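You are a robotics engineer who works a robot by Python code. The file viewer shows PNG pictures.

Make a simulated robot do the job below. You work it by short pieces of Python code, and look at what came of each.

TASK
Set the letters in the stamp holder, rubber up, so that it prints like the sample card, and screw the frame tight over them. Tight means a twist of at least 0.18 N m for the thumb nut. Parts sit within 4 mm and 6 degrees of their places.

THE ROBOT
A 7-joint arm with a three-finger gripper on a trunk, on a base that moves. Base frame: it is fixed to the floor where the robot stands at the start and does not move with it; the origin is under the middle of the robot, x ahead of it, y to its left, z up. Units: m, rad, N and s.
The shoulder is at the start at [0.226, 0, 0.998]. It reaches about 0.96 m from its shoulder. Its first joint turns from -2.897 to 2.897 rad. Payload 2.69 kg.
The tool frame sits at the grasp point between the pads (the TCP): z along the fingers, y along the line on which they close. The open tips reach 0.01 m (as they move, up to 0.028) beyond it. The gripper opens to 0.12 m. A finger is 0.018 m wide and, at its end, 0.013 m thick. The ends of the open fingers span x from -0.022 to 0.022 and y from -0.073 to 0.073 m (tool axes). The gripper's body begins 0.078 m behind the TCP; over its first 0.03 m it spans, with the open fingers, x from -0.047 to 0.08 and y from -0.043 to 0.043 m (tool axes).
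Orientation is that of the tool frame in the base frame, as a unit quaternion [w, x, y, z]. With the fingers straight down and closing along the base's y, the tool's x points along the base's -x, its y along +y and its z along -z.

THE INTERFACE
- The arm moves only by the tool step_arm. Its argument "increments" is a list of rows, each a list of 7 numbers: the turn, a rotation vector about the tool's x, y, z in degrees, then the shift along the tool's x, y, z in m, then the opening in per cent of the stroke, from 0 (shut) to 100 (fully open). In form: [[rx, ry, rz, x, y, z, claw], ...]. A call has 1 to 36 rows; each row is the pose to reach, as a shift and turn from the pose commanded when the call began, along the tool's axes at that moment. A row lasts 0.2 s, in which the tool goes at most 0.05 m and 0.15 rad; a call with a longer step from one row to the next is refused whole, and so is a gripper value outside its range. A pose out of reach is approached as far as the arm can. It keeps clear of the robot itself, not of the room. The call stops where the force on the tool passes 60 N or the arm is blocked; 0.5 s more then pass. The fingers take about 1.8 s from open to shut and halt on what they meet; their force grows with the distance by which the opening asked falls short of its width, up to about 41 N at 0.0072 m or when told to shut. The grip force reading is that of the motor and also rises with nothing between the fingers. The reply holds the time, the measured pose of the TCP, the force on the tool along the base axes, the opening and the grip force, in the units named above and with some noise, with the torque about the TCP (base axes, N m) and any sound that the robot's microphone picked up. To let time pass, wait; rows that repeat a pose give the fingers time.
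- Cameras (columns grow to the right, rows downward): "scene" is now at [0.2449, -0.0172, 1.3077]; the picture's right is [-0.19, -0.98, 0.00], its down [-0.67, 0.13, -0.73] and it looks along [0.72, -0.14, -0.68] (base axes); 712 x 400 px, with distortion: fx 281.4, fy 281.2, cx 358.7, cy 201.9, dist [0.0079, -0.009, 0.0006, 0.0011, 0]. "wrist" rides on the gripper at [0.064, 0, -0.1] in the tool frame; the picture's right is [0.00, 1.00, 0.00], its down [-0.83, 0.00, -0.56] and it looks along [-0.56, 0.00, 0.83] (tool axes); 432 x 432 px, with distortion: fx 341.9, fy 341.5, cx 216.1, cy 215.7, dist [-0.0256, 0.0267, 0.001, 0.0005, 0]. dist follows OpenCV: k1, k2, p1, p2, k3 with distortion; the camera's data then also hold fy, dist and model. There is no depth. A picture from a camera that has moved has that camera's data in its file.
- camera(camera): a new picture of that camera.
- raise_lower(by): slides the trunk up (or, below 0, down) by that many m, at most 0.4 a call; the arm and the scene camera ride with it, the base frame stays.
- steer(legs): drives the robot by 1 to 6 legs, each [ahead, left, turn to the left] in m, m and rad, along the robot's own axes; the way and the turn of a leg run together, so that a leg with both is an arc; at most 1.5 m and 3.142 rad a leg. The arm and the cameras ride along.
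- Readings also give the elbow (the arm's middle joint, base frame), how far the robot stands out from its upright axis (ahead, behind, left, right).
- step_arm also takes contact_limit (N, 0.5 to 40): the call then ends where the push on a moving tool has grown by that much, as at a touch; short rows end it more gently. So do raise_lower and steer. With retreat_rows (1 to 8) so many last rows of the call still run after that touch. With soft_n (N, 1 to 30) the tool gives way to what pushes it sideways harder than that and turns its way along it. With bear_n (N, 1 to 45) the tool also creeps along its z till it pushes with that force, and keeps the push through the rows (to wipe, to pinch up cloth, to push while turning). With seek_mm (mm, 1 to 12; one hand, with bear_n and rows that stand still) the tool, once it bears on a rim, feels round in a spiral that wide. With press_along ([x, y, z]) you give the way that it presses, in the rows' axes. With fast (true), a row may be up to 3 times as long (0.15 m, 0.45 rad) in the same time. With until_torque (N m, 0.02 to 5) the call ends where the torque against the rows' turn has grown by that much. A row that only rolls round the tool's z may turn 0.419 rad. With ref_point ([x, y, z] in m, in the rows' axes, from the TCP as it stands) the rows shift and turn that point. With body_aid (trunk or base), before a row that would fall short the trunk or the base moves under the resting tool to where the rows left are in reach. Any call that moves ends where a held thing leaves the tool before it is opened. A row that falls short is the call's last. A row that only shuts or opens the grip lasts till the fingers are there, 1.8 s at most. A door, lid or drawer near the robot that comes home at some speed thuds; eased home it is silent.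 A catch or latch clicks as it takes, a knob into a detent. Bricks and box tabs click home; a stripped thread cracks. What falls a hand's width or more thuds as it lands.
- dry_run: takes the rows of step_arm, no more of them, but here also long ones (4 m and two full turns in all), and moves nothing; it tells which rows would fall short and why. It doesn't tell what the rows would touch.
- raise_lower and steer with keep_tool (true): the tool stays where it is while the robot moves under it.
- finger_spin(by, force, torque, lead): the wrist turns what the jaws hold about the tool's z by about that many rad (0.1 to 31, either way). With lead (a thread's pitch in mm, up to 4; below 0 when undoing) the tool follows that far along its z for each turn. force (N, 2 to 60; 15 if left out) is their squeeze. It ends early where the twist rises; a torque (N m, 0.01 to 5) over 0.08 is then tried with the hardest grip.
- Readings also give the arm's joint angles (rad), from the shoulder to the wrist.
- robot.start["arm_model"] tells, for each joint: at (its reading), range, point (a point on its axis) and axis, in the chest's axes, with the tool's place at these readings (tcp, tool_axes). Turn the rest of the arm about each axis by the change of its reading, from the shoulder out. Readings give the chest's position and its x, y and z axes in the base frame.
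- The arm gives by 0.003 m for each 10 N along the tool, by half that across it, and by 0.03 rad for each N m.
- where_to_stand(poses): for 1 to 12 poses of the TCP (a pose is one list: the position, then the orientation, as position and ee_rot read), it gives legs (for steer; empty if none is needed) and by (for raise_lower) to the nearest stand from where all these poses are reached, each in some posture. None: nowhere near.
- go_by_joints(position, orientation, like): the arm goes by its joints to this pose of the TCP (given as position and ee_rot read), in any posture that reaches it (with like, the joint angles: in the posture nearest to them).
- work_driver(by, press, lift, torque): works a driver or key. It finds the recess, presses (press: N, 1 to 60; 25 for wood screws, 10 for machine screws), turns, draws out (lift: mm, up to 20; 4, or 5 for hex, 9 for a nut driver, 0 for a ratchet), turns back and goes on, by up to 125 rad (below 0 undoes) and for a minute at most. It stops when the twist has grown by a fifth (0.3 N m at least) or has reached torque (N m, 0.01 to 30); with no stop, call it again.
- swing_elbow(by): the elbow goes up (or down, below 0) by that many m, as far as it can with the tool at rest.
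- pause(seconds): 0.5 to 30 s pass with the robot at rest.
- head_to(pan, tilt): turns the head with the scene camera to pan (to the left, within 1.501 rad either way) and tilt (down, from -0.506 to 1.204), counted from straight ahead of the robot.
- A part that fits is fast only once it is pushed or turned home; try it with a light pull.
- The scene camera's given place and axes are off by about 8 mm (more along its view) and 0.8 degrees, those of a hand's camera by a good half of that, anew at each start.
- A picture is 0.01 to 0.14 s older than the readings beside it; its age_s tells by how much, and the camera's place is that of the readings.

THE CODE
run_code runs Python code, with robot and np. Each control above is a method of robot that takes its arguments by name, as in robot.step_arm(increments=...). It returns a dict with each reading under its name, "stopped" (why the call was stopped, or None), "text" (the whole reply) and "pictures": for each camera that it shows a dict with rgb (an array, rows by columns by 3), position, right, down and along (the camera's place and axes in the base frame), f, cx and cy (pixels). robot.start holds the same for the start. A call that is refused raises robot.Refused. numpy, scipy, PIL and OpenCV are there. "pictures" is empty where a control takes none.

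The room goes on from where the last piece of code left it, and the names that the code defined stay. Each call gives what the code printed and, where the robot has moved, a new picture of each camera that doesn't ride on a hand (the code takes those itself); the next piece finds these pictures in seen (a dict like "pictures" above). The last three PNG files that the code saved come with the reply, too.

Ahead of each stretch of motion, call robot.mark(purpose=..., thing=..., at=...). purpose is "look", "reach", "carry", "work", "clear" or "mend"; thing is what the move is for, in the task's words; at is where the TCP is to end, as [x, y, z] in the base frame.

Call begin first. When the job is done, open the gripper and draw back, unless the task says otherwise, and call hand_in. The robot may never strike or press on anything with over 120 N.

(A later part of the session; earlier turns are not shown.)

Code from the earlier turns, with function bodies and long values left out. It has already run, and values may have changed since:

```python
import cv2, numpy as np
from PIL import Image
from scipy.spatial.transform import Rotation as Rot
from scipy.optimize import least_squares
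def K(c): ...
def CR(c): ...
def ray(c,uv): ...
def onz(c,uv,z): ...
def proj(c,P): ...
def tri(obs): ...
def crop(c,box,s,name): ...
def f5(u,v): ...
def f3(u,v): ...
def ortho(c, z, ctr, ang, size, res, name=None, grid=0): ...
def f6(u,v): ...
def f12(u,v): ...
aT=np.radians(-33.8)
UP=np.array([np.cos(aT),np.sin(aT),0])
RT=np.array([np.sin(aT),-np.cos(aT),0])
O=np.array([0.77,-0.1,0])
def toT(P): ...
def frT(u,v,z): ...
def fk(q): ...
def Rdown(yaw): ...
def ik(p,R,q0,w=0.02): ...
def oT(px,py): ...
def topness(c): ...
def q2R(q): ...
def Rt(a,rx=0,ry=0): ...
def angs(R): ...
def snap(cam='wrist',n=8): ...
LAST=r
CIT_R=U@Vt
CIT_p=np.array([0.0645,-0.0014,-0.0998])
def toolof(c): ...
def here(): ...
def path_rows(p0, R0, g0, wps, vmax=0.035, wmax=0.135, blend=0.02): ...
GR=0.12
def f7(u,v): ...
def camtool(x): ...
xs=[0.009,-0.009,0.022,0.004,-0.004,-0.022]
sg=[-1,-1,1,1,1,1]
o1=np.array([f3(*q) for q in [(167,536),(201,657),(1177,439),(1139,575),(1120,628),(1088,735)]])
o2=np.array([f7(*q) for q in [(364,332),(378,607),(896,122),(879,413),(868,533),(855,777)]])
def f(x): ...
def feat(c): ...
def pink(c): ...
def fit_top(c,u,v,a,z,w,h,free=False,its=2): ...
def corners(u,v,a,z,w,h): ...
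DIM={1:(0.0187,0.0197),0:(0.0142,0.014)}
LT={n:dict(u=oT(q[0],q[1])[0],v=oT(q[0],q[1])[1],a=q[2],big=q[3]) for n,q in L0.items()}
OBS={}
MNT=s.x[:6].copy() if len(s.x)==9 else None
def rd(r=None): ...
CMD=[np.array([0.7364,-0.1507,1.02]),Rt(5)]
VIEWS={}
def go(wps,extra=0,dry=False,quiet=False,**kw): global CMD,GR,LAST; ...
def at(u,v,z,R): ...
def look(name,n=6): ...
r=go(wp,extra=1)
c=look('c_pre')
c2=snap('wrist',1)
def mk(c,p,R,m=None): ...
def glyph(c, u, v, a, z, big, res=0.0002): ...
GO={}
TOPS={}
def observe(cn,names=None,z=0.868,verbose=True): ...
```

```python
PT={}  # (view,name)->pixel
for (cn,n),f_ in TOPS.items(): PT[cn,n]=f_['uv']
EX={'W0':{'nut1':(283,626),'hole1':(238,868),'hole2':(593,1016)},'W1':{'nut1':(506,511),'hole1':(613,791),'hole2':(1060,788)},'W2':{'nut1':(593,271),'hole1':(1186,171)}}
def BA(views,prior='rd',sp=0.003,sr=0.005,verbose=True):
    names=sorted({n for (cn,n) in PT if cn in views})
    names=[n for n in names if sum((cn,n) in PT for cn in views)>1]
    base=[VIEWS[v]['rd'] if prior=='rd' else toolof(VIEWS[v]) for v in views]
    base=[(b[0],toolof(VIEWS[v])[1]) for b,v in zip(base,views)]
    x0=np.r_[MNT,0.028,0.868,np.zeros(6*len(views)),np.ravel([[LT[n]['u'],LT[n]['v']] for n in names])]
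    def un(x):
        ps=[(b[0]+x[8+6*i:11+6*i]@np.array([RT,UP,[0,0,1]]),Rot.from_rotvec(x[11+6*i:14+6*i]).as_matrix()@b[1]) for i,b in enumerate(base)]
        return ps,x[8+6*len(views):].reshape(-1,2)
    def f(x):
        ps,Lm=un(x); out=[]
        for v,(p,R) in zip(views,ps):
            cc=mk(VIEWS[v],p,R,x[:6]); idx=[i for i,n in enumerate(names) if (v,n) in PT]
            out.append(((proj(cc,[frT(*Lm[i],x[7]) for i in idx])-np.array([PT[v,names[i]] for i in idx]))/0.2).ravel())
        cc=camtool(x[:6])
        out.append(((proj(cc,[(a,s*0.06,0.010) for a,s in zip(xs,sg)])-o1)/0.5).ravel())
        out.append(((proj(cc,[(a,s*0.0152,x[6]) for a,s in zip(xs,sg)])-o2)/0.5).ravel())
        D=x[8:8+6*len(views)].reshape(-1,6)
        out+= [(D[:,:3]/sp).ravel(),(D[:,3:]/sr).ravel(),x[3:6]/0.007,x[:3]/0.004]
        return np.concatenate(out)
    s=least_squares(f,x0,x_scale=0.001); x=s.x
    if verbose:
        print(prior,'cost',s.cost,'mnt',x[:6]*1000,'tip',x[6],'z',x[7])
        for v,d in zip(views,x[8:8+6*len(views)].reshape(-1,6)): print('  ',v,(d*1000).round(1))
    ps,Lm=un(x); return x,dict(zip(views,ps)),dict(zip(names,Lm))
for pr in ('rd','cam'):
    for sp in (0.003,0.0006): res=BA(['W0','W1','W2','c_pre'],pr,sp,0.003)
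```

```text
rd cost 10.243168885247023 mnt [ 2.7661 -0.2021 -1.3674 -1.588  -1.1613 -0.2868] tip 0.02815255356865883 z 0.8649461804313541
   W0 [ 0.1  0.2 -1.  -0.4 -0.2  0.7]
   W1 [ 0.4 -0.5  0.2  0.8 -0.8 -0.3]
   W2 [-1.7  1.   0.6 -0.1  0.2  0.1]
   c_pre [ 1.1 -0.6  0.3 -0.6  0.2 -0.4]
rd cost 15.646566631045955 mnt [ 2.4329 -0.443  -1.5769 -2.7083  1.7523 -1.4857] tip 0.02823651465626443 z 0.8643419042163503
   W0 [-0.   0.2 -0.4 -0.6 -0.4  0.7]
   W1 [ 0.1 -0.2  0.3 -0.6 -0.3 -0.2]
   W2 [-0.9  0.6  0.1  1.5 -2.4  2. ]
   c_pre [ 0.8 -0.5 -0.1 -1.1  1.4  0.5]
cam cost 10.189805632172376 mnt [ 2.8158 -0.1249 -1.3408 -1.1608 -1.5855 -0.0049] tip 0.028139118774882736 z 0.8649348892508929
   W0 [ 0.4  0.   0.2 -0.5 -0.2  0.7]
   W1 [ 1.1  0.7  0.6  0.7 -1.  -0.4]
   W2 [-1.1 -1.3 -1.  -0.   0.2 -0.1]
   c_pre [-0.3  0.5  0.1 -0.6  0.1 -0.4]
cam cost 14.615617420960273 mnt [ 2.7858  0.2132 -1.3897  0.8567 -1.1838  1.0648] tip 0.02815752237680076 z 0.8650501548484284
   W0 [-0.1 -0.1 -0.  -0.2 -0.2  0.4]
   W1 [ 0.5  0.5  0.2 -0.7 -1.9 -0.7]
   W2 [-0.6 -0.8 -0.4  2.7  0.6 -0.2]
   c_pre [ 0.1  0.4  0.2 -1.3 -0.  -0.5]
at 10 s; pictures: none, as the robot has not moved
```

```python
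def prior_pose(c):
    p,R=toolof(c); return (p+c['rd'][0])/2,R
import inspect
def BA(views,sp=0.001,sr=0.002,verbose=True):
    names=sorted({n for (cn,n) in PT if cn in views})
    base=[prior_pose(VIEWS[v]) for v in views]
    x0=np.r_[MNT,0.028,0.865,np.zeros(6*len(views)),np.ravel([[LT[n]['u'],LT[n]['v']] for n in names])]
    def un(x):
        ps=[(b[0]+x[8+6*i:11+6*i]@np.array([RT,UP,[0,0,1]]),Rot.from_rotvec(x[11+6*i:14+6*i]).as_matrix()@b[1]) for i,b in enumerate(base)]
        return ps,x[8+6*len(views):].reshape(-1,2)
    def f(x):
        ps,Lm=un(x); out=[]
        for v,(p,R) in zip(views,ps):
            cc=mk(VIEWS[v],p,R,x[:6]); idx=[i for i,n in enumerate(names) if (v,n) in PT]
            if idx: out.append(((proj(cc,[frT(*Lm[i],x[7]) for i in idx])-np.array([PT[v,names[i]] for i in idx]))/0.2).ravel())
        cc=camtool(x[:6])
        out.append(((proj(cc,[(a,s*0.06,0.010) for a,s in zip(xs,sg)])-o1)/0.5).ravel())
        out.append(((proj(cc,[(a,s*0.0152,x[6]) for a,s in zip(xs,sg)])-o2)/0.5).ravel())
        D=x[8:8+6*len(views)].reshape(-1,6)
        out+= [(D[:,:3]/sp).ravel(),(D[:,3:]/sr).ravel(),x[3:6]/0.007,x[:3]/0.004]
        return np.concatenate(out)
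    s=least_squares(f,x0,x_scale=0.001); x=s.x
    if verbose:
        print('cost',s.cost,'mnt',x[:6]*1000,'tip',x[6],'z',x[7])
        for v,d in zip(views,x[8:8+6*len(views)].reshape(-1,6)): print('  ',v,(d*1000).round(1))
    ps,Lm=un(x); return x,dict(zip(views,ps)),dict(zip(names,Lm))
x,ps,Lm=BA(['W0','W1','W2','c_pre']); MNT=x[:6].copy(); ZT=x[7]
for v in ps: VIEWS[v]['pose']=ps[v]
for n in Lm: LT[n].update(u=Lm[n][0],v=Lm[n][1])
def cam(n): return mk(VIEWS[n],*VIEWS[n]['pose'])
for cn,n in [('c_pre','c'),('c_pre','a'),('c_pre','s1'),('W2','t'),('W2','R1'),('W1','M'),('W1','xN'),('W0','r')]:
    l=LT[n]; f_=fit_top(cam(cn),l['u'],l['v'],l['a'],ZT,*DIM[l['big']],free=True,its=3); print(cn,n,'%.1f %.1f a %.1f wh %.2f %.2f'%(f_['u']*1000,f_['v']*1000,f_['a'],f_['w'],f_['h']))
X,e=tri([(cam('W1'),f3(472,1003)),(cam('c_pre'),f3(1043,72))]);print('card corner',toT(X),e)
def f8(u,v): return ((u+.5)/8-.5+50,(v+.5)/8-.5+15)
def f8b(u,v): return ((u+.5)/8-.5+265,(v+.5)/8-.5+25)
X,e=tri([(cam('W2'),f8b(182,683)),(cam('c_pre'),f8(325,855))]);print('s1 foot',toT(X),e)
X,e=tri([(cam('W2'),f8b(333,657)),(cam('c_pre'),f8(790,515))]);print('?',toT(X),e)
print(toT(onz(cam('c_pre'),[f3(778,5),f3(925,440)],0.836)))
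for n,l in LT.items(): print(n,'%.1f %.1f %.1f'%(l['u']*1000,l['v']*1000,l['a']),end=' | ')
```

```text
cost 11.21481776702229 mnt [ 2.7039 -0.1102 -1.4203 -0.9997 -0.5517 -0.0493] tip 0.028173494461970535 z 0.8648054541008453
   W0 [ 0.1  0.1 -0.3 -0.4  0.   0.5]
   W1 [ 0.5  0.2  0.4  0.1 -0.6 -0.5]
   W2 [-1.1 -0.2 -0.2  0.5 -0.1  0.3]
   c_pre [ 0.5 -0.1  0.1 -0.4  0.2 -0.2]
c_pre c 62.1 148.1 a -25.1 wh 14.78 14.94
c_pre a 71.1 108.2 a 20.2 wh 14.79 14.98
c_pre s1 80.3 71.2 a 106.8 wh 15.15 15.01
W2 t 27.2 54.9 a -152.7 wh 15.22 15.33
W2 R1 137.6 -5.0 a -65.6 wh 19.65 21.79
W1 M 172.2 -87.2 a 45.4 wh 20.13 20.62
W1 xN -18.8 -14.7 a -0.8 wh 19.21 21.37
W0 r -235.6 140.3 a 139.4 wh 17.22 15.75
card corner [0.0851 0.191  0.9202] [array([0.2, 0.1]), array([-0.2,  1. ])]
s1 foot [0.0702 0.0667 0.8276] [array([ 5.4, -5.2]), array([-2.1,  9.8])]
? [0.0648 0.0979 0.8069] [array([ 17.6, -11.2]), array([-10.5,  25.6])]
[[0.046  0.1866 0.836 ]
 [0.1293 0.1859 0.836 ]]
M 172.3 -87.2 45.4 | E -75.5 17.0 118.3 | R1 137.6 -5.1 -64.9 | R2 135.9 76.0 146.4 | Y -200.5 -33.3 133.8 | F1 188.5 144.2 -13.5 | F2 194.0 43.0 10.0 | c 62.1 148.2 -22.8 | h 192.8 94.8 71.7 | r -235.9 140.0 155.0 | i 194.8 -12.0 67.8 | s1 80.3 71.2 103.2 | t 27.2 54.9 -153.3 | m -182.9 -122.8 7.7 | a 71.1 108.2 22.7 | s2 -110.0 -32.3 68.4 | xN -18.8 -14.9 -0.7 | xP -142.3 12.8 -131.6 | xA -192.7 24.2 165.0 | xL -220.2 -102.4 180.0 | c0 116.2 146.9 -15.0 |
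at 10 s; pictures: none, as the robot has not moved
```

```python
SZ={1:(0.0194,0.0206),0:(0.0148,0.015)}
def locate(cn,skip=(),verbose=True,sp=0.001,sr=0.002):
    # pose of the tool from the standing letters, with the readings as prior
    c=VIEWS[cn]; pink(c); p0,R0=prior_pose(c); cc=mk(c,p0,R0); ob=[]
    for n,l in LT.items():
        if l.get('gone') or n in skip: continue
        P=frT(l['u'],l['v'],ZT); uv=proj(cc,P)
        if not(12<uv[0]<420 and 12<uv[1]<390) or (P-cc['position'])@cc['along']<0.05: continue
        if not c['ok'][int(uv[1]),int(uv[0])]: continue
        f_=fit_top(cc,l['u'],l['v'],l['a'],ZT,*SZ[l['big']],its=2)
        if f_ and f_['vis']>0.93 and f_['rms']<0.2 and f_['px'].min()>1 and f_['px'].max()<430:
            d=np.hypot(f_['u']-l['u'],f_['v']-l['v'])
            if d<0.004: ob.append((n,P,f_['uv'])); PT[cn,n]=f_['uv']; TOPS[cn,n]=f_
            else: print('  off?',n,round(d*1000,1))
    def un(x): return p0+x[:3]@np.array([RT,UP,[0,0,1]]),Rot.from_rotvec(x[3:]).as_matrix()@R0
    def f(x):
        cc=mk(c,*un(x)); out=[x[:3]/sp,x[3:]/sr]
        if ob: out.append(((proj(cc,[o[1] for o in ob])-np.array([o[2] for o in ob]))/0.5).ravel())
        return np.concatenate(out)
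    s=least_squares(f,np.zeros(6),x_scale=0.001,loss='soft_l1',f_scale=2); c['pose']=un(s.x)
    if verbose: print(' loc',cn,[o[0] for o in ob],'d',(s.x*1000).round(1),'res',(s.fun[6:]*0.5).round(1),'true-cmd',((toT(c['pose'][0])-toT(c['cmd'][0]))*1000).round(1))
    return c['pose']
def overlay(c,polys,name,box=(0,0,432,432),s=3):
    im=np.clip(c['rgb'],0,255).astype(np.uint8); x0,y0,x1,y1=box
    o=cv2.resize(im[y0:y1,x0:x1],None,fx=s,fy=s,interpolation=cv2.INTER_CUBIC)
    for P in polys:
        q=((proj(c,P).reshape(-1,2)-[x0,y0]+.5)*s-.5)
        cv2.polylines(o,[(q*16).astype(np.int32)],True,(0,255,255),1,cv2.LINE_AA,4)
    if name: Image.fromarray(o).save(name)
    return o
LT['c']['a']=-25.1; LT['a']['a']=20.2; LT['s1']['a']=106.7; LT['t']['a']=-152.7; LT['h']['a']=71.2; LT['R1']['a']=-65.5; LT['r']['a']=145
robot.mark(purpose='reach',thing='small letter C',at=list(at(0.062,0.148,0.856,Rt(-25.1,0,20))))
R=Rt(-25.1,0,20)
r=go([(at(0.0615,0.1475,0.880,R),R,0.024)],extra=1)
c=look('c_2'); locate('c_2')
l=LT['c']; f_=fit_top(cam('c_2'),l['u'],l['v'],l['a'],ZT,*SZ[0],free=True); print(f_)
overlay(cam('c_2'),[corners(f_['u'],f_['v'],f_['a'],ZT,*SZ[0])],'a.png');
```

```text
t 10.8 stop None tip [ 63.5 147.7 880.4] ang [-25.19   0.1   20.08] rd-cmd [2.  0.2 0.4] cam-cmd [0.7 1.3 2.6] F [0.2, 0.4, 0.8] w 0.0239 0.0 q [0.927, 1.759, -1.454, 1.388, -1.192, 1.442, -0.658] []
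 loc c_2 ['R2', 'c'] d [-0.1  0.5 -0.3 -0.  -0.2 -0.5] res [-0.1 -0.1  0.2  0.1] true-cmd [1.3 1.3 1.2]
{'u': np.float64(0.06203540733194103), 'v': np.float64(0.14810490904229356), 'a': np.float64(-25.44032591715457), 'w': np.float64(14.91736351454378), 'h': np.float64(15.318923334792004), 'rms': np.float64(0.05689469192899572), 'vis': np.float64(0.9959605394139743), 'px': array([[199.9148, 156.1796],
       [200.0376, 187.8882],
       [232.2774, 188.0962],
       [232.8496, 156.3983]]), 'uv': array([216.2695, 172.3035])}
at 11 s; pictures: scene, a.png
```

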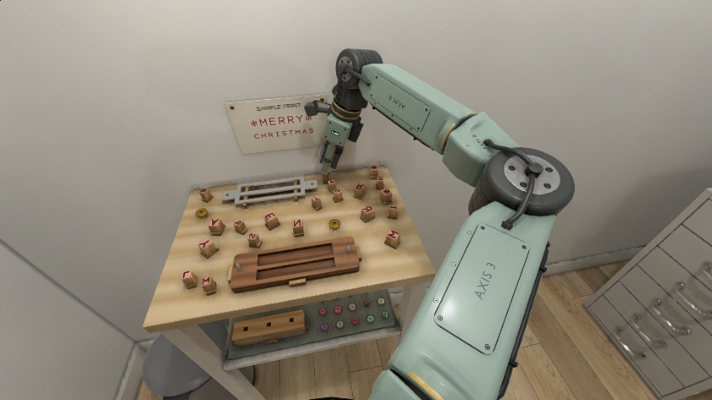

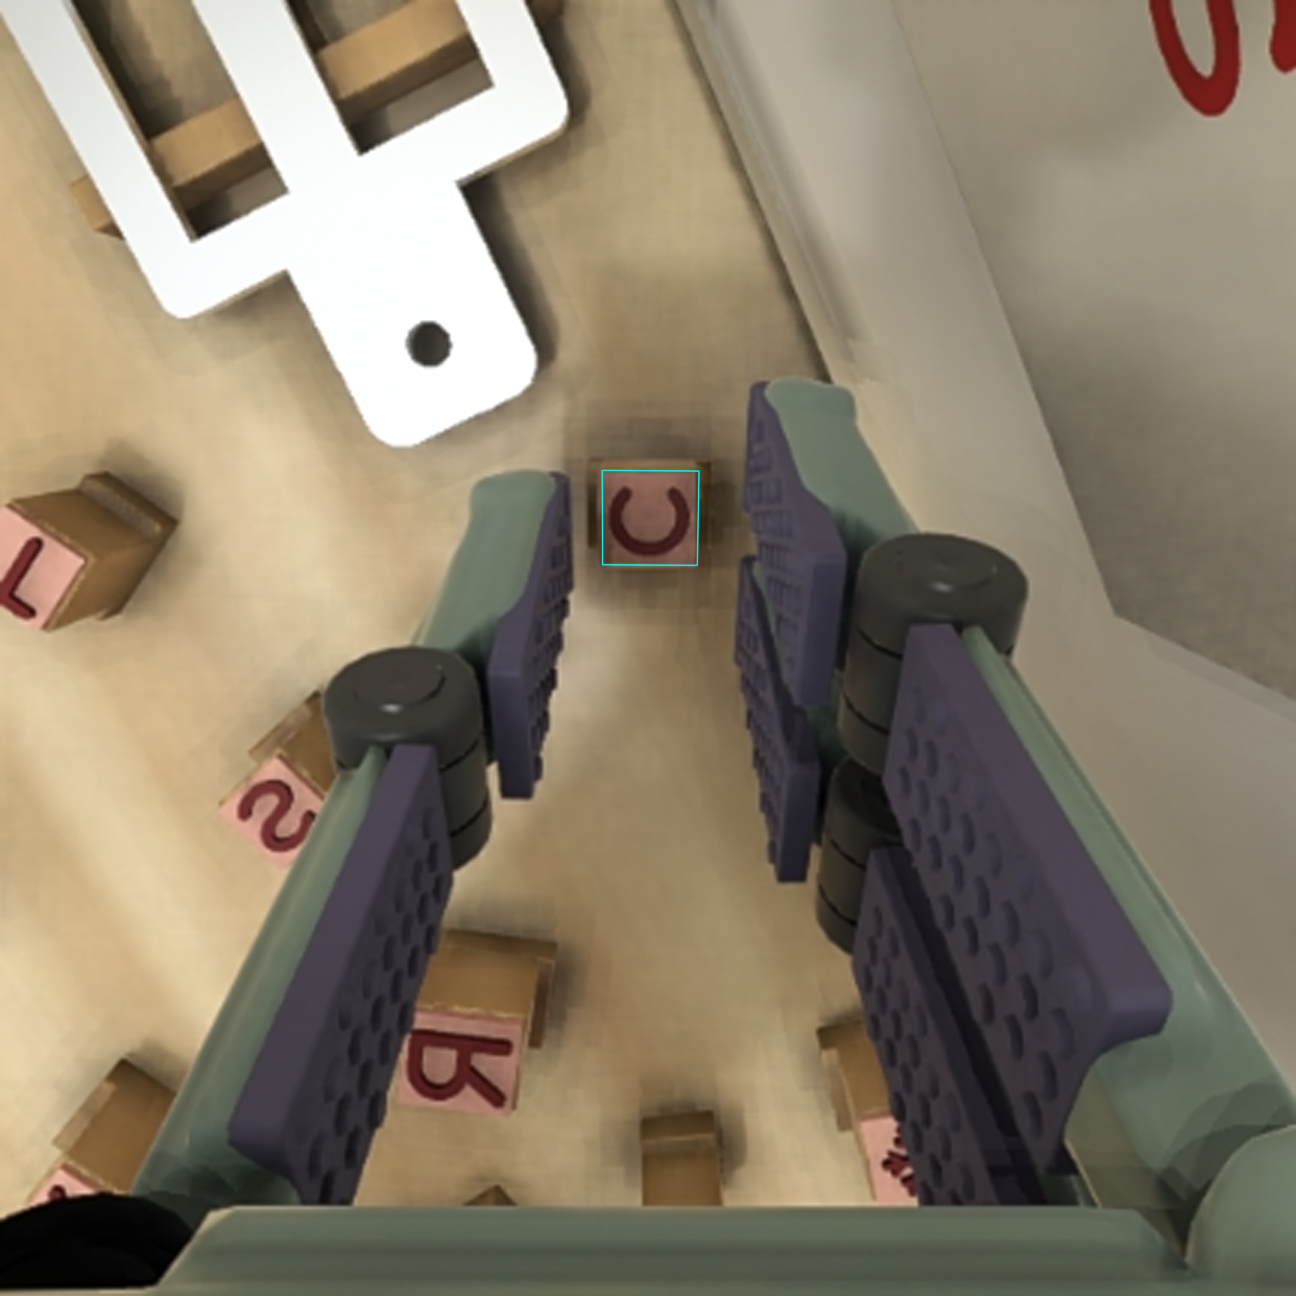

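```python
def sync(cn):
    global CMD
    p,R=VIEWS[cn]['pose']; CMD=[p.copy(),R.copy()]
def xh(a): return np.array([-np.cos(np.radians(a)),-np.sin(np.radians(a))])   # tool x in table axes
def yh(a): return np.array([-np.sin(np.radians(a)),np.cos(np.radians(a))])
sync('c_2')
a=-25.3; R=Rt(a,0,20); uv=np.array([f_['u'],f_['v']])+0.0013*xh(a)
pg=at(uv[0],uv[1],ZT-0.009,R)
r=go([(pg,R,0.024,0.008)],extra=1,contact_limit=8)
c=look('c_3'); locate('c_3')
o1_=overlay(cam('c_3'),[corners(f_['u'],f_['v'],f_['a'],ZT,*SZ[0])],'a.png',(130,110,310,290),6)
f2=fit_top(cam('c_3'),f_['u'],f_['v'],f_['a'],ZT,*SZ[0],free=True); print(f2)
```

```text
t 12.4 stop None tip [ 59.2 148.1 853.1] ang [-25.26   0.12  20.14] rd-cmd [-1.6 -0.5 -2.7] cam-cmd [-0.3  0.7 -1.2] F [-0.1, 0.5, 0.9] w 0.0239 0.0 q [0.934, 1.724, -1.482, 1.419, -1.22, 1.401, -0.651] []
 loc c_3 ['c'] d [-0.2  0.  -0.   0.  -0.   0. ] res [-0. -0.] true-cmd [-1.2  0.1 -2. ]
{'u': np.float64(0.06212045727918446), 'v': np.float64(0.14814589873803888), 'a': np.float64(-25.611662564917715), 'w': np.float64(14.881167429745277), 'h': np.float64(15.43495322314264), 'rms': np.float64(0.06773551275568515), 'vis': np.float64(0.9984294505110315), 'px': array([[200.3754, 168.4287],
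       [200.4233, 205.7954],
       [239.0908, 206.1375],
       [240.0417, 168.7912]]), 'uv': array([219.9824, 187.5199])}
at 12 s; pictures: scene, a.png
```

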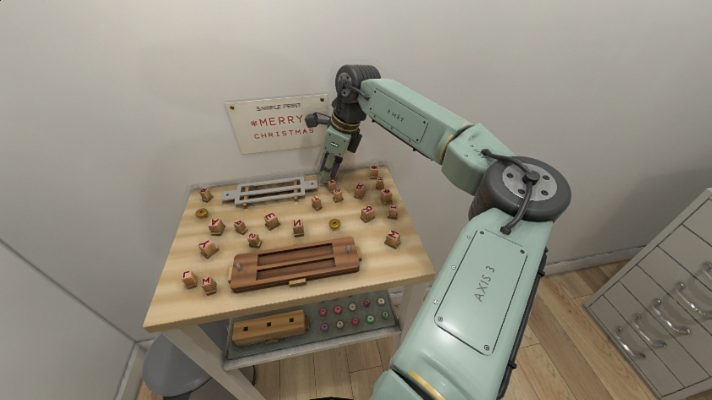

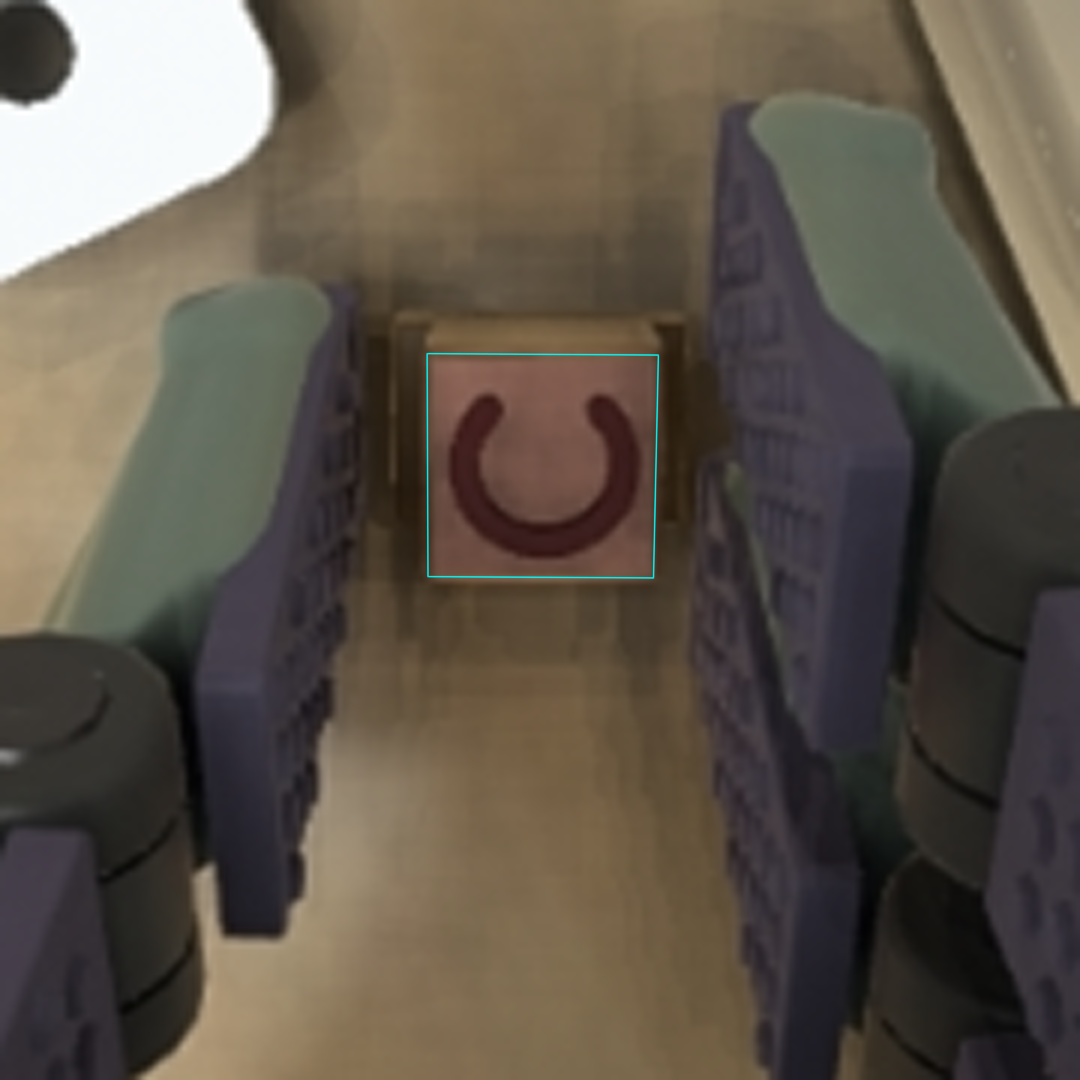

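```python
def blob(c,uv,rad,dark=True):
    g=np.array(c['rgb'],np.float32).mean(2); x0,y0=int(round(uv[0])),int(round(uv[1]))
    yy,xx=np.mgrid[y0-rad:y0+rad+1,x0-rad:x0+rad+1]; m=(xx-uv[0])**2+(yy-uv[1])**2<=rad*rad
    v=g[np.clip(yy,0,431),np.clip(xx,0,431)]; hi=np.percentile(v[m],85); lo=np.percentile(v[m],8)
    wv=np.clip((hi-v)/(hi-lo)*1.6-0.15,0,1)*m
    return np.array([(xx*wv).sum(),(yy*wv).sum()])/wv.sum(),np.sqrt(wv.sum()/np.pi)
hb={'c_2':blob(VIEWS['c_2'],(142.5,114),13),'c_3':blob(VIEWS['c_3'],(133.5,118),14),'W2':blob(VIEWS['W2'],(395,56.6),9),'W1':blob(VIEWS['W1'],(204,263.3),5),'W0':blob(VIEWS['W0'],(79,289),5)}
print(hb)
X,e=tri([(cam(k),hb[k][0]) for k in ('c_2','W2','W1','W0')]); print(toT(X),e)
for cn in ('c_2','c_3'):
    c=VIEWS[cn]; p0,R0=prior_pose(c)
    def f(x):
        cc=mk(c,p0+x@np.array([RT,UP,[0,0,1]]),R0)
        return np.r_[proj(cc,X)-hb[cn][0],proj(cc,frT(LT['c']['u'],LT['c']['v'],ZT))-TOPS[cn,'c']['uv']]
    s=least_squares(f,np.zeros(3),x_scale=0.001); print(cn,s.x*1000,s.fun,(toT(p0)+s.x-toT(c['cmd'][0]))*1000)
print((toT(VIEWS['c_2']['pose'][0])-toT(VIEWS['c_2']['cmd'][0]))*1000)
```

```text
{'c_2': (array([142.4991, 114.2802]), np.float32(7.504661)), 'c_3': (array([133.1795, 117.948 ]), np.float32(8.911104)), 'W2': (array([395.0411,  56.7401]), np.float32(5.051986)), 'W1': (array([204.1185, 263.2992]), np.float32(2.3241982)), 'W0': (array([ 79.0638, 289.046 ]), np.float32(2.1071744))}
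[0.0227 0.127  0.8527] [array([0.4, 0.5]), array([-0.2,  0. ]), array([-0.,  0.]), array([0.2, 0.1])]
c_2 [ 0.0914  0.5274 -1.0185] [-0.0529  0.0675  0.0511 -0.065 ] [1.4397 1.2717 0.4805]
c_3 [-0.1497 -0.147  -0.0546] [-0.2818  0.3579  0.2704 -0.3426] [-1.0821 -0.0438 -2.0267]
[1.288  1.2659 1.2088]
at 12 s; pictures: none, as the robot has not moved
```

```python
def grip(wd,**kw):
    global GR,LAST
    r=robot.step_arm(increments=[[0,0,0,0,0,0,float(wd/1.2*1000)]],**kw); LAST=r; GR=wd
    print('grip t',r['t'],r['stopped'],'w',r['gripper_width'],'f',r['gripper_force'],'F',r['force'],r['position']); return r
grip(0.0125)
c=look('c_4'); c['pose']=VIEWS['c_3']['pose']
overlay(cam('c_4'),[corners(f_['u'],f_['v'],f_['a'],ZT,*SZ[0])],'a.png',(130,110,310,290),6);
# holder from the earlier views
ortho(cam('W1'),0.854,frT(-0.027,-0.105,0),aT,(0.25,0.10),0.00016,'b.png',0.01);
ortho(cam('W2'),0.854,frT(0.05,-0.105,0),aT,(0.11,0.10),0.0001,'c.png',0.01);
```

```text
grip t 13.2 None w 0.0159 f 15.6 F [0.3, 0.1, 0.6] [0.852, -0.2366, 0.8793]
at 13 s; pictures: scene, a.png, b.png, c.png
```

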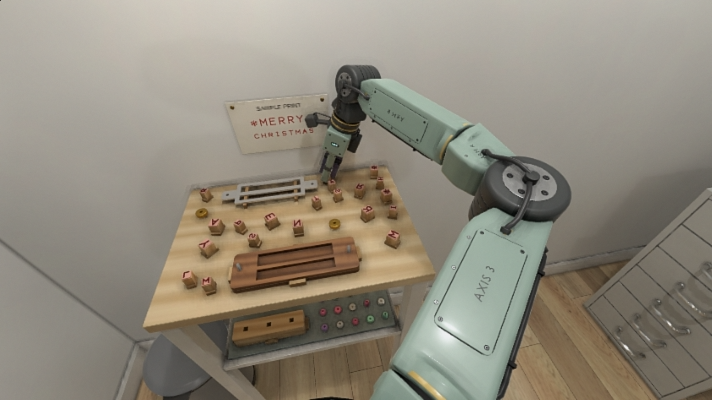

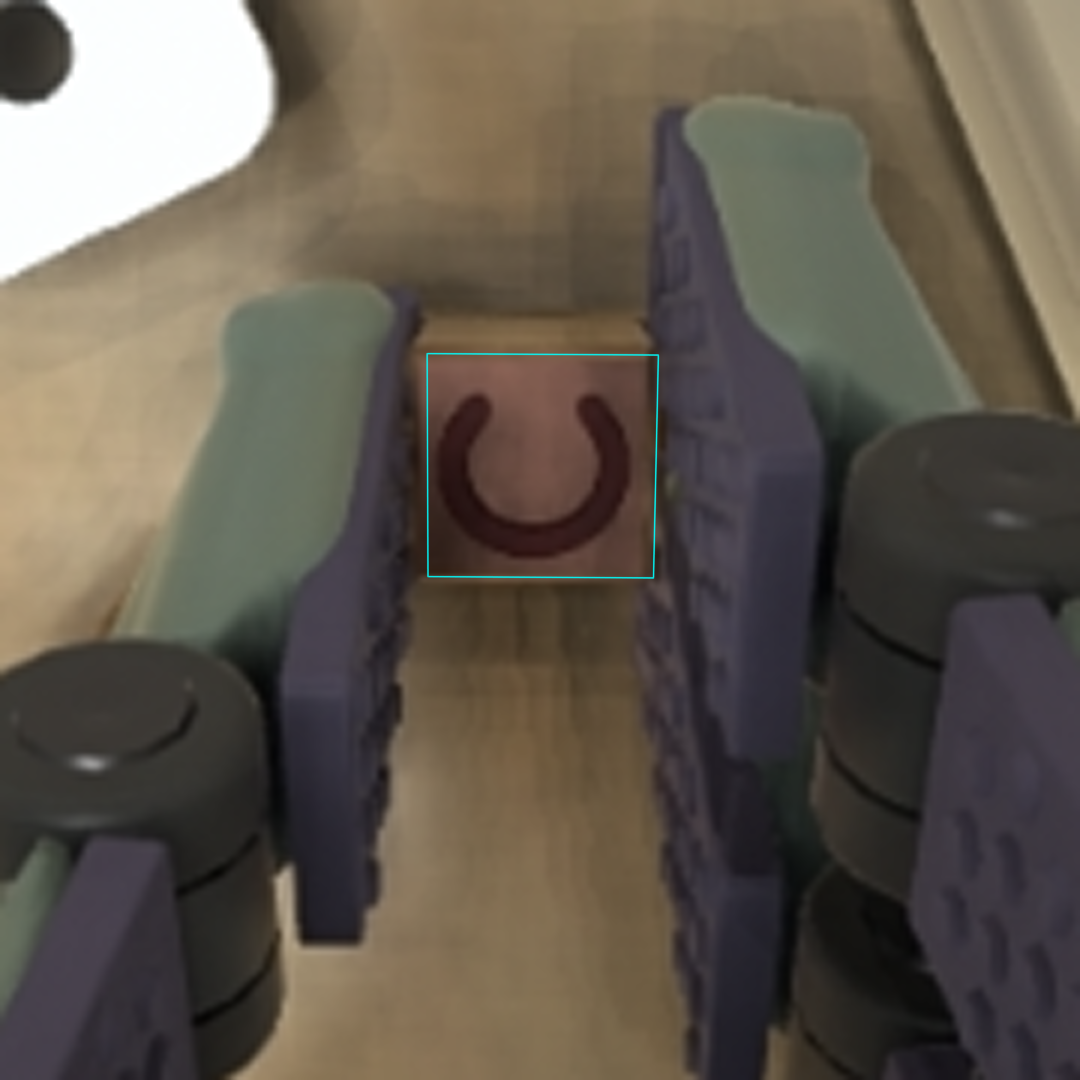

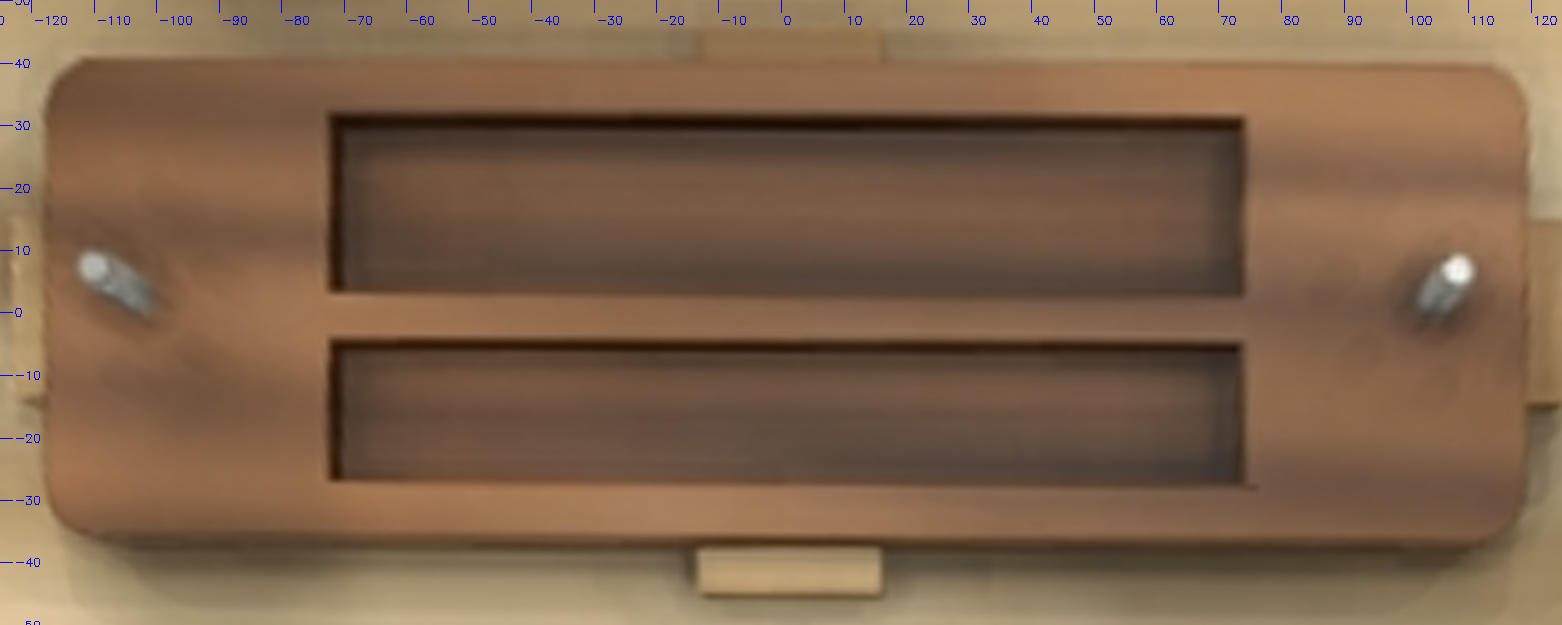

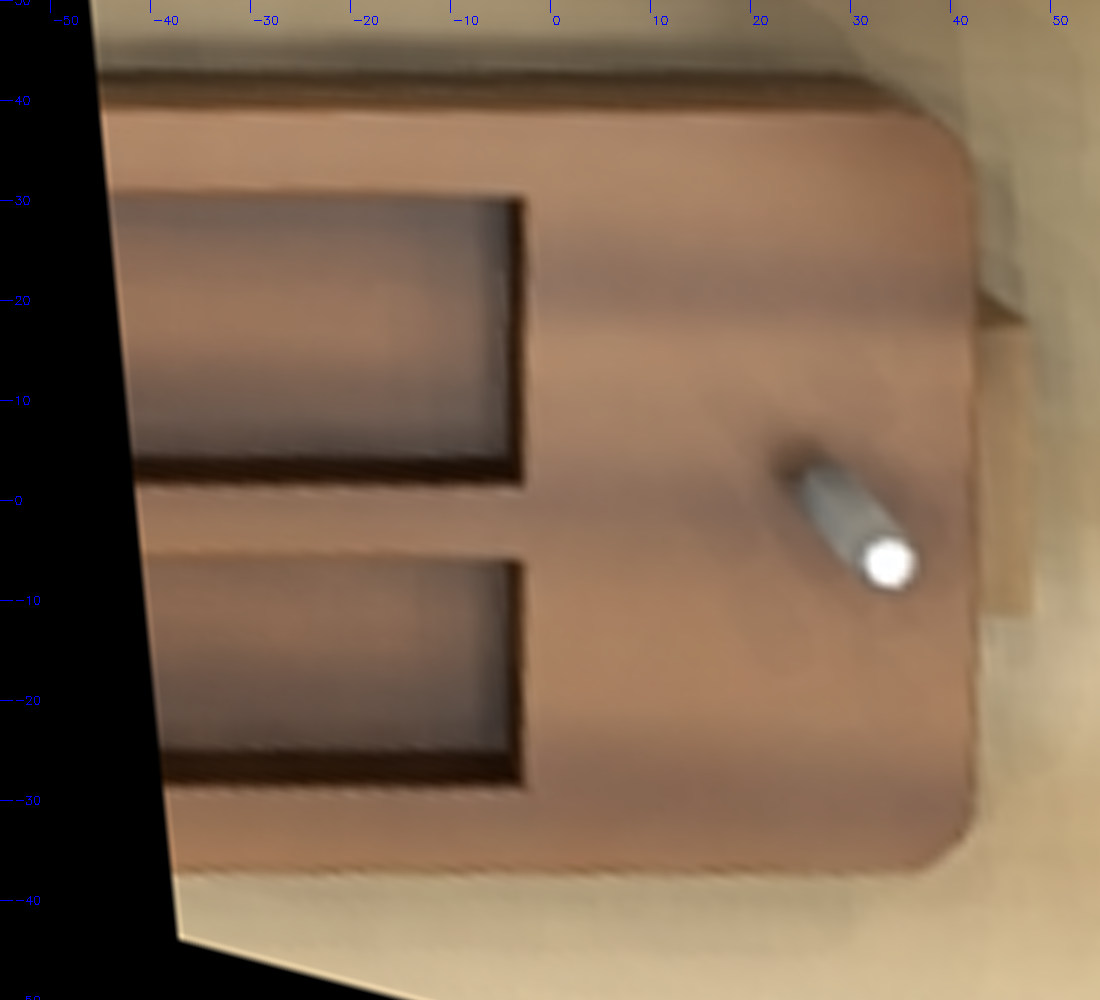

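```python
from scipy.ndimage import map_coordinates, gaussian_filter
def lum(c):
    if 'lum' not in c: c['lum']=np.array(c['rgb'],np.float32)[...,0]*0.6+np.array(c['rgb'],np.float32)[...,1]*0.4
    return c['lum']
def edge_meas(c,P,N,rng=3.0,sign=1,img=None,minc=6,okm=None):
    # P: 3D points on an edge; N: 3D normals pointing to the bright side. Gives measured pixels, image normals, contrast
    img=lum(c) if img is None else img
    q=proj(c,P).reshape(-1,2); T=np.cross(N,[0,0,1.]) if N.ndim==2 and np.abs(N[:,2]).max()<0.5 else None
    tq=proj(c,P+T*1e-4).reshape(-1,2)-q; n=np.c_[-tq[:,1],tq[:,0]]; n/=np.linalg.norm(n,axis=1)[:,None]
    nq=proj(c,P+N*1e-4).reshape(-1,2)-q; n*=np.sign((n*nq).sum(1))[:,None]
    ts=np.arange(-rng-1.5,rng+1.51,0.25); S=q[:,None,:]+ts[None,:,None]*n[:,None,:]
    inside=(S.min((1,2))>0.5)&(S.max((1,2))<img.shape[0]-1.5)
    V=map_coordinates(img,[S[...,1],S[...,0]],order=3,mode='nearest')
    G=sign*np.gradient(V,0.25,axis=1); Gs=G.copy(); Gs[:,np.abs(ts)>rng]=-1e9
    k=Gs.argmax(1); gm=G[np.arange(len(k)),k]
    W=np.clip(G-0.4*gm[:,None],0,None)*(np.abs(ts[None]-ts[k][:,None])<1.5)
    t=(W*ts).sum(1)/(W.sum(1)+1e-9)
    good=inside&(gm>minc)&(np.abs(ts[k])<rng-0.1)
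    if okm is not None: good&=map_coordinates(okm.astype(np.float32),[S[...,1],S[...,0]],order=0,mode='nearest').min(1)>0.5
    return q+t[:,None]*n,n,gm,good
HP=np.array([-0.0262,-0.1032,-0.3,0.854,0.146,0.0293,0.0228,0.0076])  # u,v,yaw,z,length,far width,near width,bar
def hT(x,y,z=0,H=None):
    H=HP if H is None else H; ca,sa=np.cos(np.radians(H[2])),np.sin(np.radians(H[2]))
    x,y,z=np.broadcast_arrays(np.array(x,float),np.array(y,float),np.array(z,float))
    return O+(H[0]+ca*x-sa*y)[...,None]*RT+(H[1]+sa*x+ca*y)[...,None]*UP+(H[3]+z)[...,None]*np.array([0,0,1.])
def toH(P):
    t=toT(P); ca,sa=np.cos(np.radians(HP[2])),np.sin(np.radians(HP[2])); du,dv=t[...,0]-HP[0],t[...,1]-HP[1]
    return np.stack([ca*du+sa*dv,-sa*du+ca*dv,t[...,2]-HP[3]],-1)
def slots(H=None):
    H=HP if H is None else H; tot=H[5]+H[6]+H[7]
    return {1:(tot/2-H[5],tot/2),0:(-tot/2,-tot/2+H[6])}
def rim(H=None):
    H=HP if H is None else H; P=[];N=[]
    for k,(y0,y1) in slots(H).items():
        for s in np.linspace(-0.485,0.485,40):
            P+=[(s*H[4],y0),(s*H[4],y1)];N+=[(0,-1),(0,1)]
        for s in np.linspace(0.1,0.9,9):
            P+=[(-H[4]/2,y0+s*(y1-y0)),(H[4]/2,y0+s*(y1-y0))];N+=[(-1,0),(1,0)]
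    P=np.array(P);N=np.array(N)
    return hT(P[:,0],P[:,1],0,H),hT(N[:,0],N[:,1],0,H)-hT(0,0,0,H),P
def fit_holder(views,its=3,freepose=0.0005):
    global HP
    for it in range(its):
        P,N,_=rim(); M={}
        for v in views:
            pink(VIEWS[v]); lum(VIEWS[v]); m=edge_meas(cam(v),P,N,3 if it<2 else 1.5,okm=VIEWS[v]['ok']|True); m=list(m)
            if 'vis' in VIEWS[v]: m[3]&=VIEWS[v]['vis'](P)
            M[v]=m
        def f(x):
            P=rim(x[:8])[0]; out=[]
            for i,v in enumerate(views):
                q,n,g,ok=M[v]; p,R=VIEWS[v]['pose']; d=x[8+3*i:11+3*i]
                out+=[(((proj(mk(VIEWS[v],p+d,R),P)-q)*n).sum(1))[ok]/0.5,d/freepose]
            return np.concatenate(out)
        s=least_squares(f,np.r_[HP,np.zeros(3*len(views))],x_scale=np.r_[1e-3,1e-3,0.3,[1e-3]*(5+3*len(views))],loss='soft_l1'); HP=s.x[:8]
    print(HP*[1e3,1e3,1,1e3,1e3,1e3,1e3,1e3],s.x[8:]*1000,np.std(s.fun)*0.5,[M[v][3].sum() for v in views])
fit_holder(['W0','W1','W2'],freepose=0.0003)
print({k:np.array(v)*1000 for k,v in slots().items()})
```

```text
[ -26.0111 -103.2223   -0.2926  855.0759  146.0677   29.1081   23.0992    6.9153] [-0.0117 -0.0995  0.2834  0.0341  0.0076 -0.0837 -0.0222  0.0907 -0.138 ] 0.1306779012998455 [np.int64(196), np.int64(196), np.int64(58)]
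{1: array([ 0.4532, 29.5613]), 0: array([-29.5613,  -6.4621])}
at 13 s; pictures: none, as the robot has not moved
```

```python
def box(T,w,b,z0,z1):
    p,R=T; c=np.array([(-1,-1),(1,-1),(1,1),(-1,1)])*[w/2,b/2]
    lo=np.c_[c,np.full(4,z0)]@R.T+p; hi=np.c_[c,np.full(4,z1)]@R.T+p
    return [lo,hi]+[np.array([lo[i],hi[i]]) for i in range(4)]
def LR(a):
    ca,sa=np.cos(np.radians(a)),np.sin(np.radians(a)); return np.array([ca*RT+sa*UP,-sa*RT+ca*UP,[0,0,1]]).T
def Lpose(n): l=LT[n]; return frT(l['u'],l['v'],ZT),LR(l['a'])
GEO={0:dict(w=0.0156,b=0.016,fl=0.022),1:dict(w=0.0203,b=0.022,fl=0.028)}; LH=0.029; FH=0.005
def wire(T,big):
    g=GEO[big]; return box(T,g['w'],g['b'],-LH+FH,-0.001)[1:]+box(T,g['w'],g['fl'],-LH,-LH+FH)
def tile(cn,T,big,half=36,s=7,draw=True):
    cc=cam(cn); q=proj(cc,T[0]-T[1][:,2]*0.014); x0=int(np.clip(q[0]-half,0,432-2*half));y0=int(np.clip(q[1]-half,0,432-2*half))
    return overlay(cc,wire(T,big) if draw else [],None,(x0,y0,x0+2*half,y0+2*half),s)
LT['R2']['a']=TOPS['c_2','R2']['a']
it_=[('c_pre','c'),('c_pre','s1'),('c_pre','h'),('c_2','R2'),('c_2','t'),('c_pre','R1')]
ts_=[tile(cn,Lpose(n),LT[n]['big']) for cn,n in it_]
Image.fromarray(np.vstack([np.hstack(ts_[:3]),np.hstack(ts_[3:])])).save('a.png')
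ts_=[tile(cn,Lpose(n),LT[n]['big'],draw=False) for cn,n in it_]
Image.fromarray(np.vstack([np.hstack(ts_[:3]),np.hstack(ts_[3:])])).save('b.png')
```

```text
at 13 s; pictures: a.png, b.png
```

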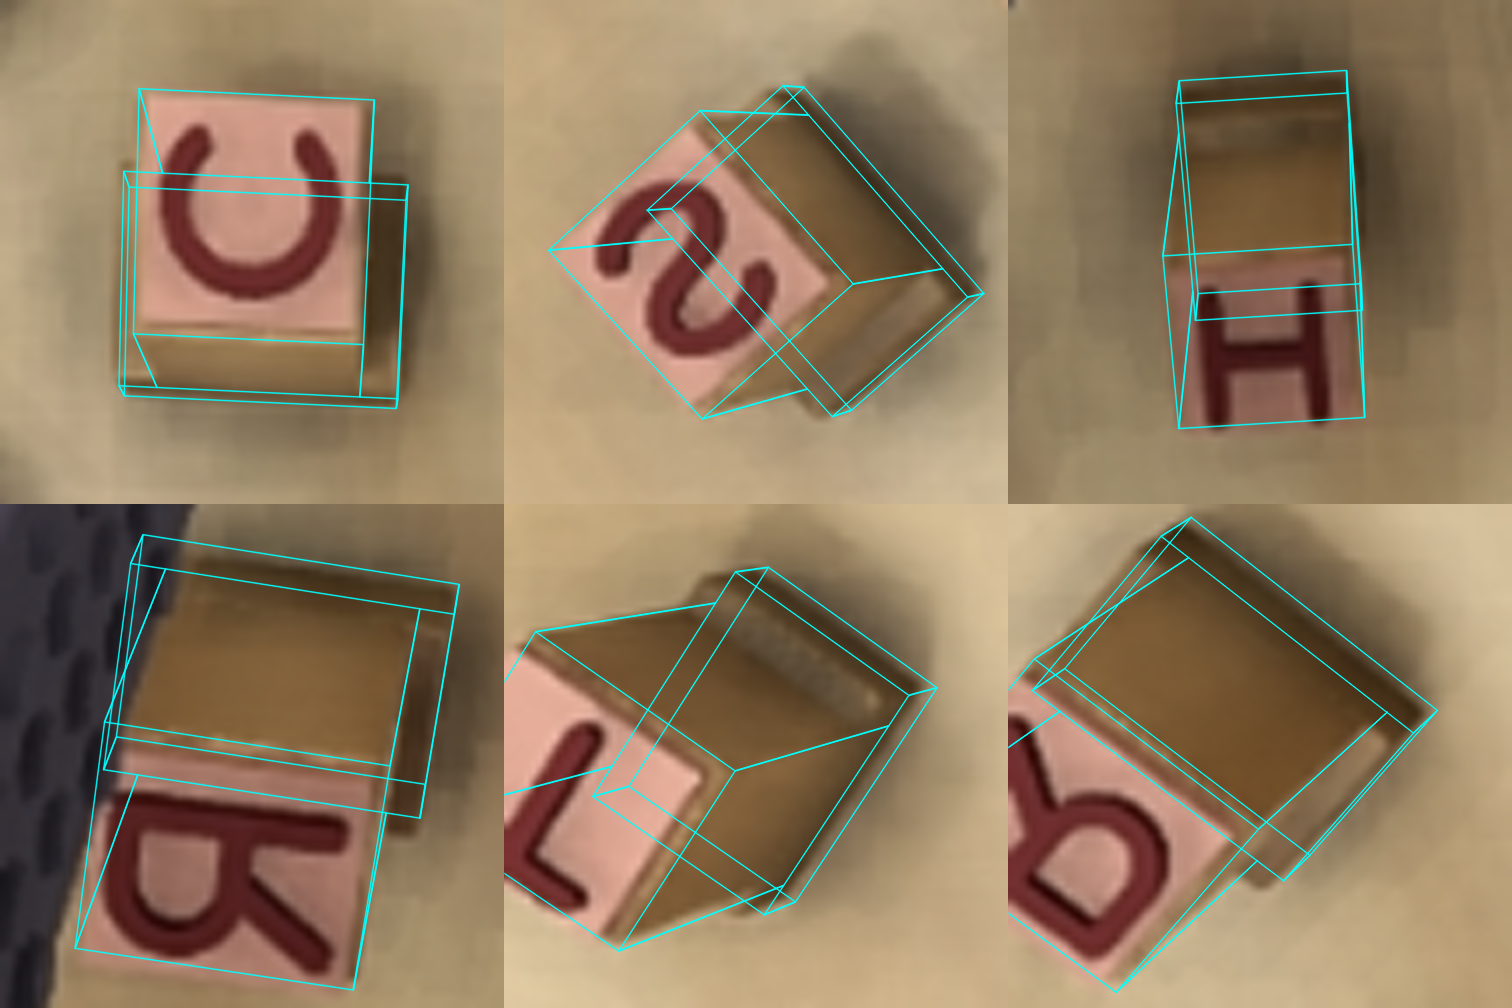

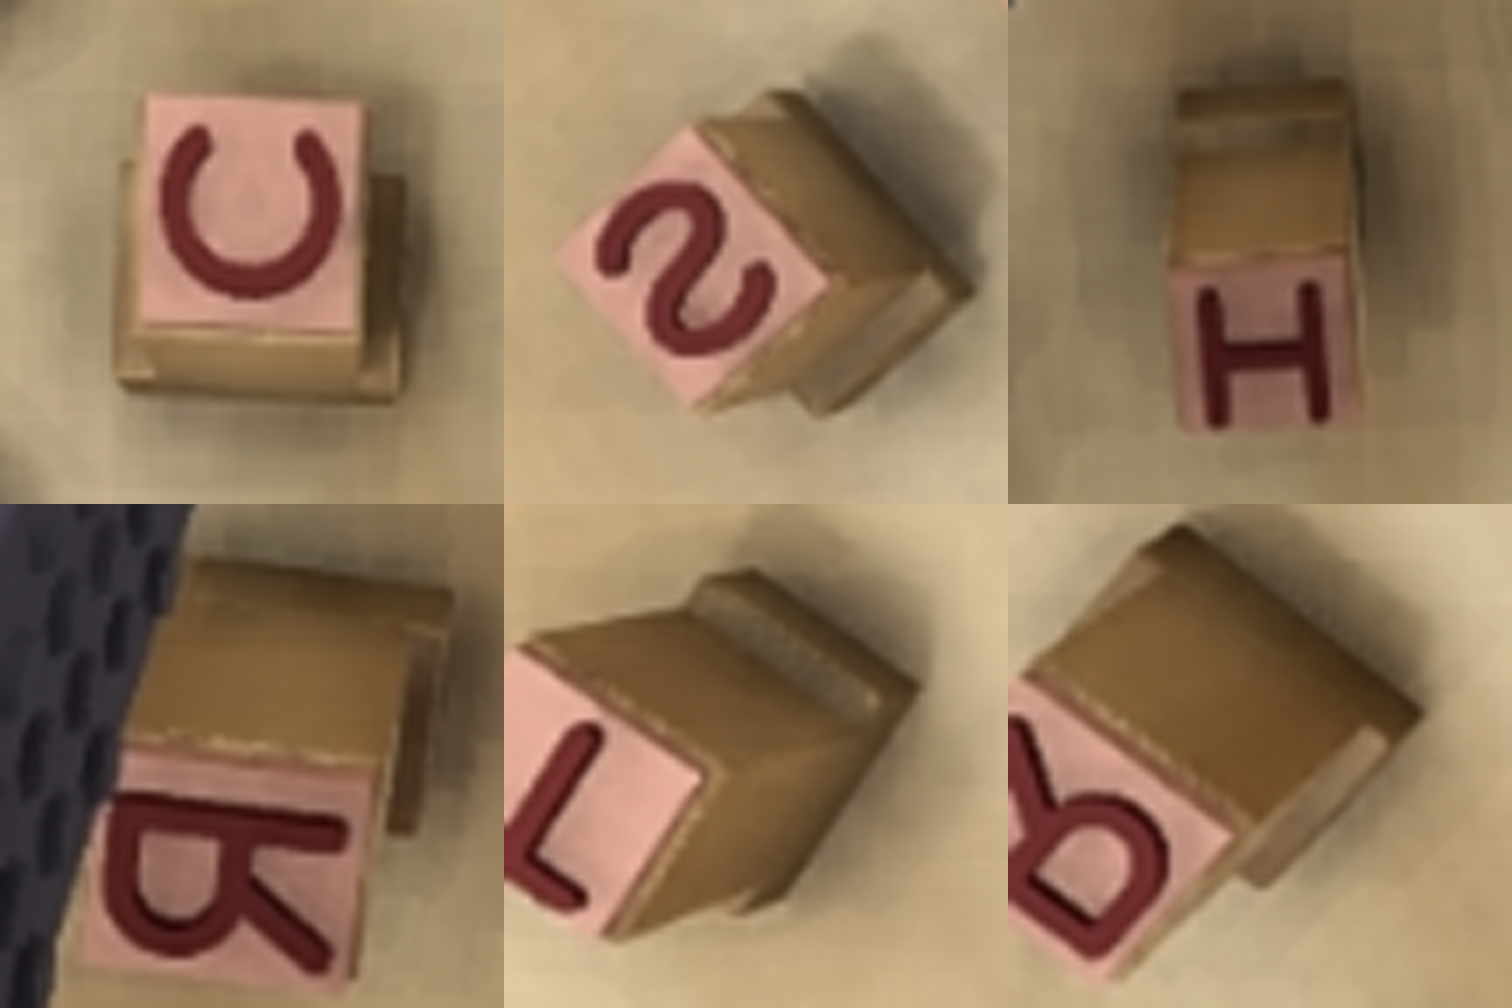

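```python
prs=[('c_pre','c'),('c_pre','s1'),('c_pre','a'),('c_pre','h'),('c_2','R2'),('W2','t'),('W2','s1'),('W2','a'),('W2','R1'),('W2','i'),('W1','M'),('W1','E'),('W1','xN'),('W1','s2'),('W1','R1'),('W1','R2'),('W1','m')]
def foot_edges(T,w,fl,lh,cp):
    P=[];N=[];ids=[]
    for k,(nx,ny) in enumerate([(1,0),(-1,0),(0,1),(0,-1)]):
        n=T[1]@np.array([nx,ny,0.]); 
        for s_ in np.linspace(-0.8,0.8,9):
            P.append(T[0]+T[1]@np.array([nx*w/2+ny*s_*w/2,ny*fl/2+nx*s_*fl/2,-lh]));N.append(n)
    P=np.array(P);N=np.array(N); return P,N,((cp-P)*N).sum(1)>0.012
x=np.array([0.026,0.0156,0.022,0.0203,0.028])
for it in range(3):
    M=[]
    for cn,n in prs:
        b=LT[n]['big']; cc=cam(cn); f_=fit_top(cc,LT[n]['u'],LT[n]['v'],LT[n]['a'],ZT,*SZ[b]); T=(frT(f_['u'],f_['v'],ZT-0.0000),LR(f_['a']))
        P,N,vis=foot_edges(T,x[1+2*b],x[2+2*b],x[0],cc['position']); q,nn,g,ok=edge_meas(cc,P,N,2.0); M.append((cc,T,b,q,nn,ok&vis))
    def f(x): return np.concatenate([((proj(cc,foot_edges(T,x[1+2*b],x[2+2*b],x[0],cc['position'])[0])-q)*nn).sum(1)[ok] for cc,T,b,q,nn,ok in M])
    s=least_squares(f,x,x_scale=1e-3,loss='soft_l1',f_scale=0.3); x=s.x; print(x*1000,np.std(s.fun))
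```

```text
[27.6065 15.9171 21.9073 20.4653 28.0706] 0.3258606924621314
[27.5222 15.9211 21.9328 20.6481 28.1001] 0.3995157324313039
[27.5196 15.9231 21.934  20.6491 28.1035] 0.4022820274320693
at 13 s; pictures: none, as the robot has not moved
```

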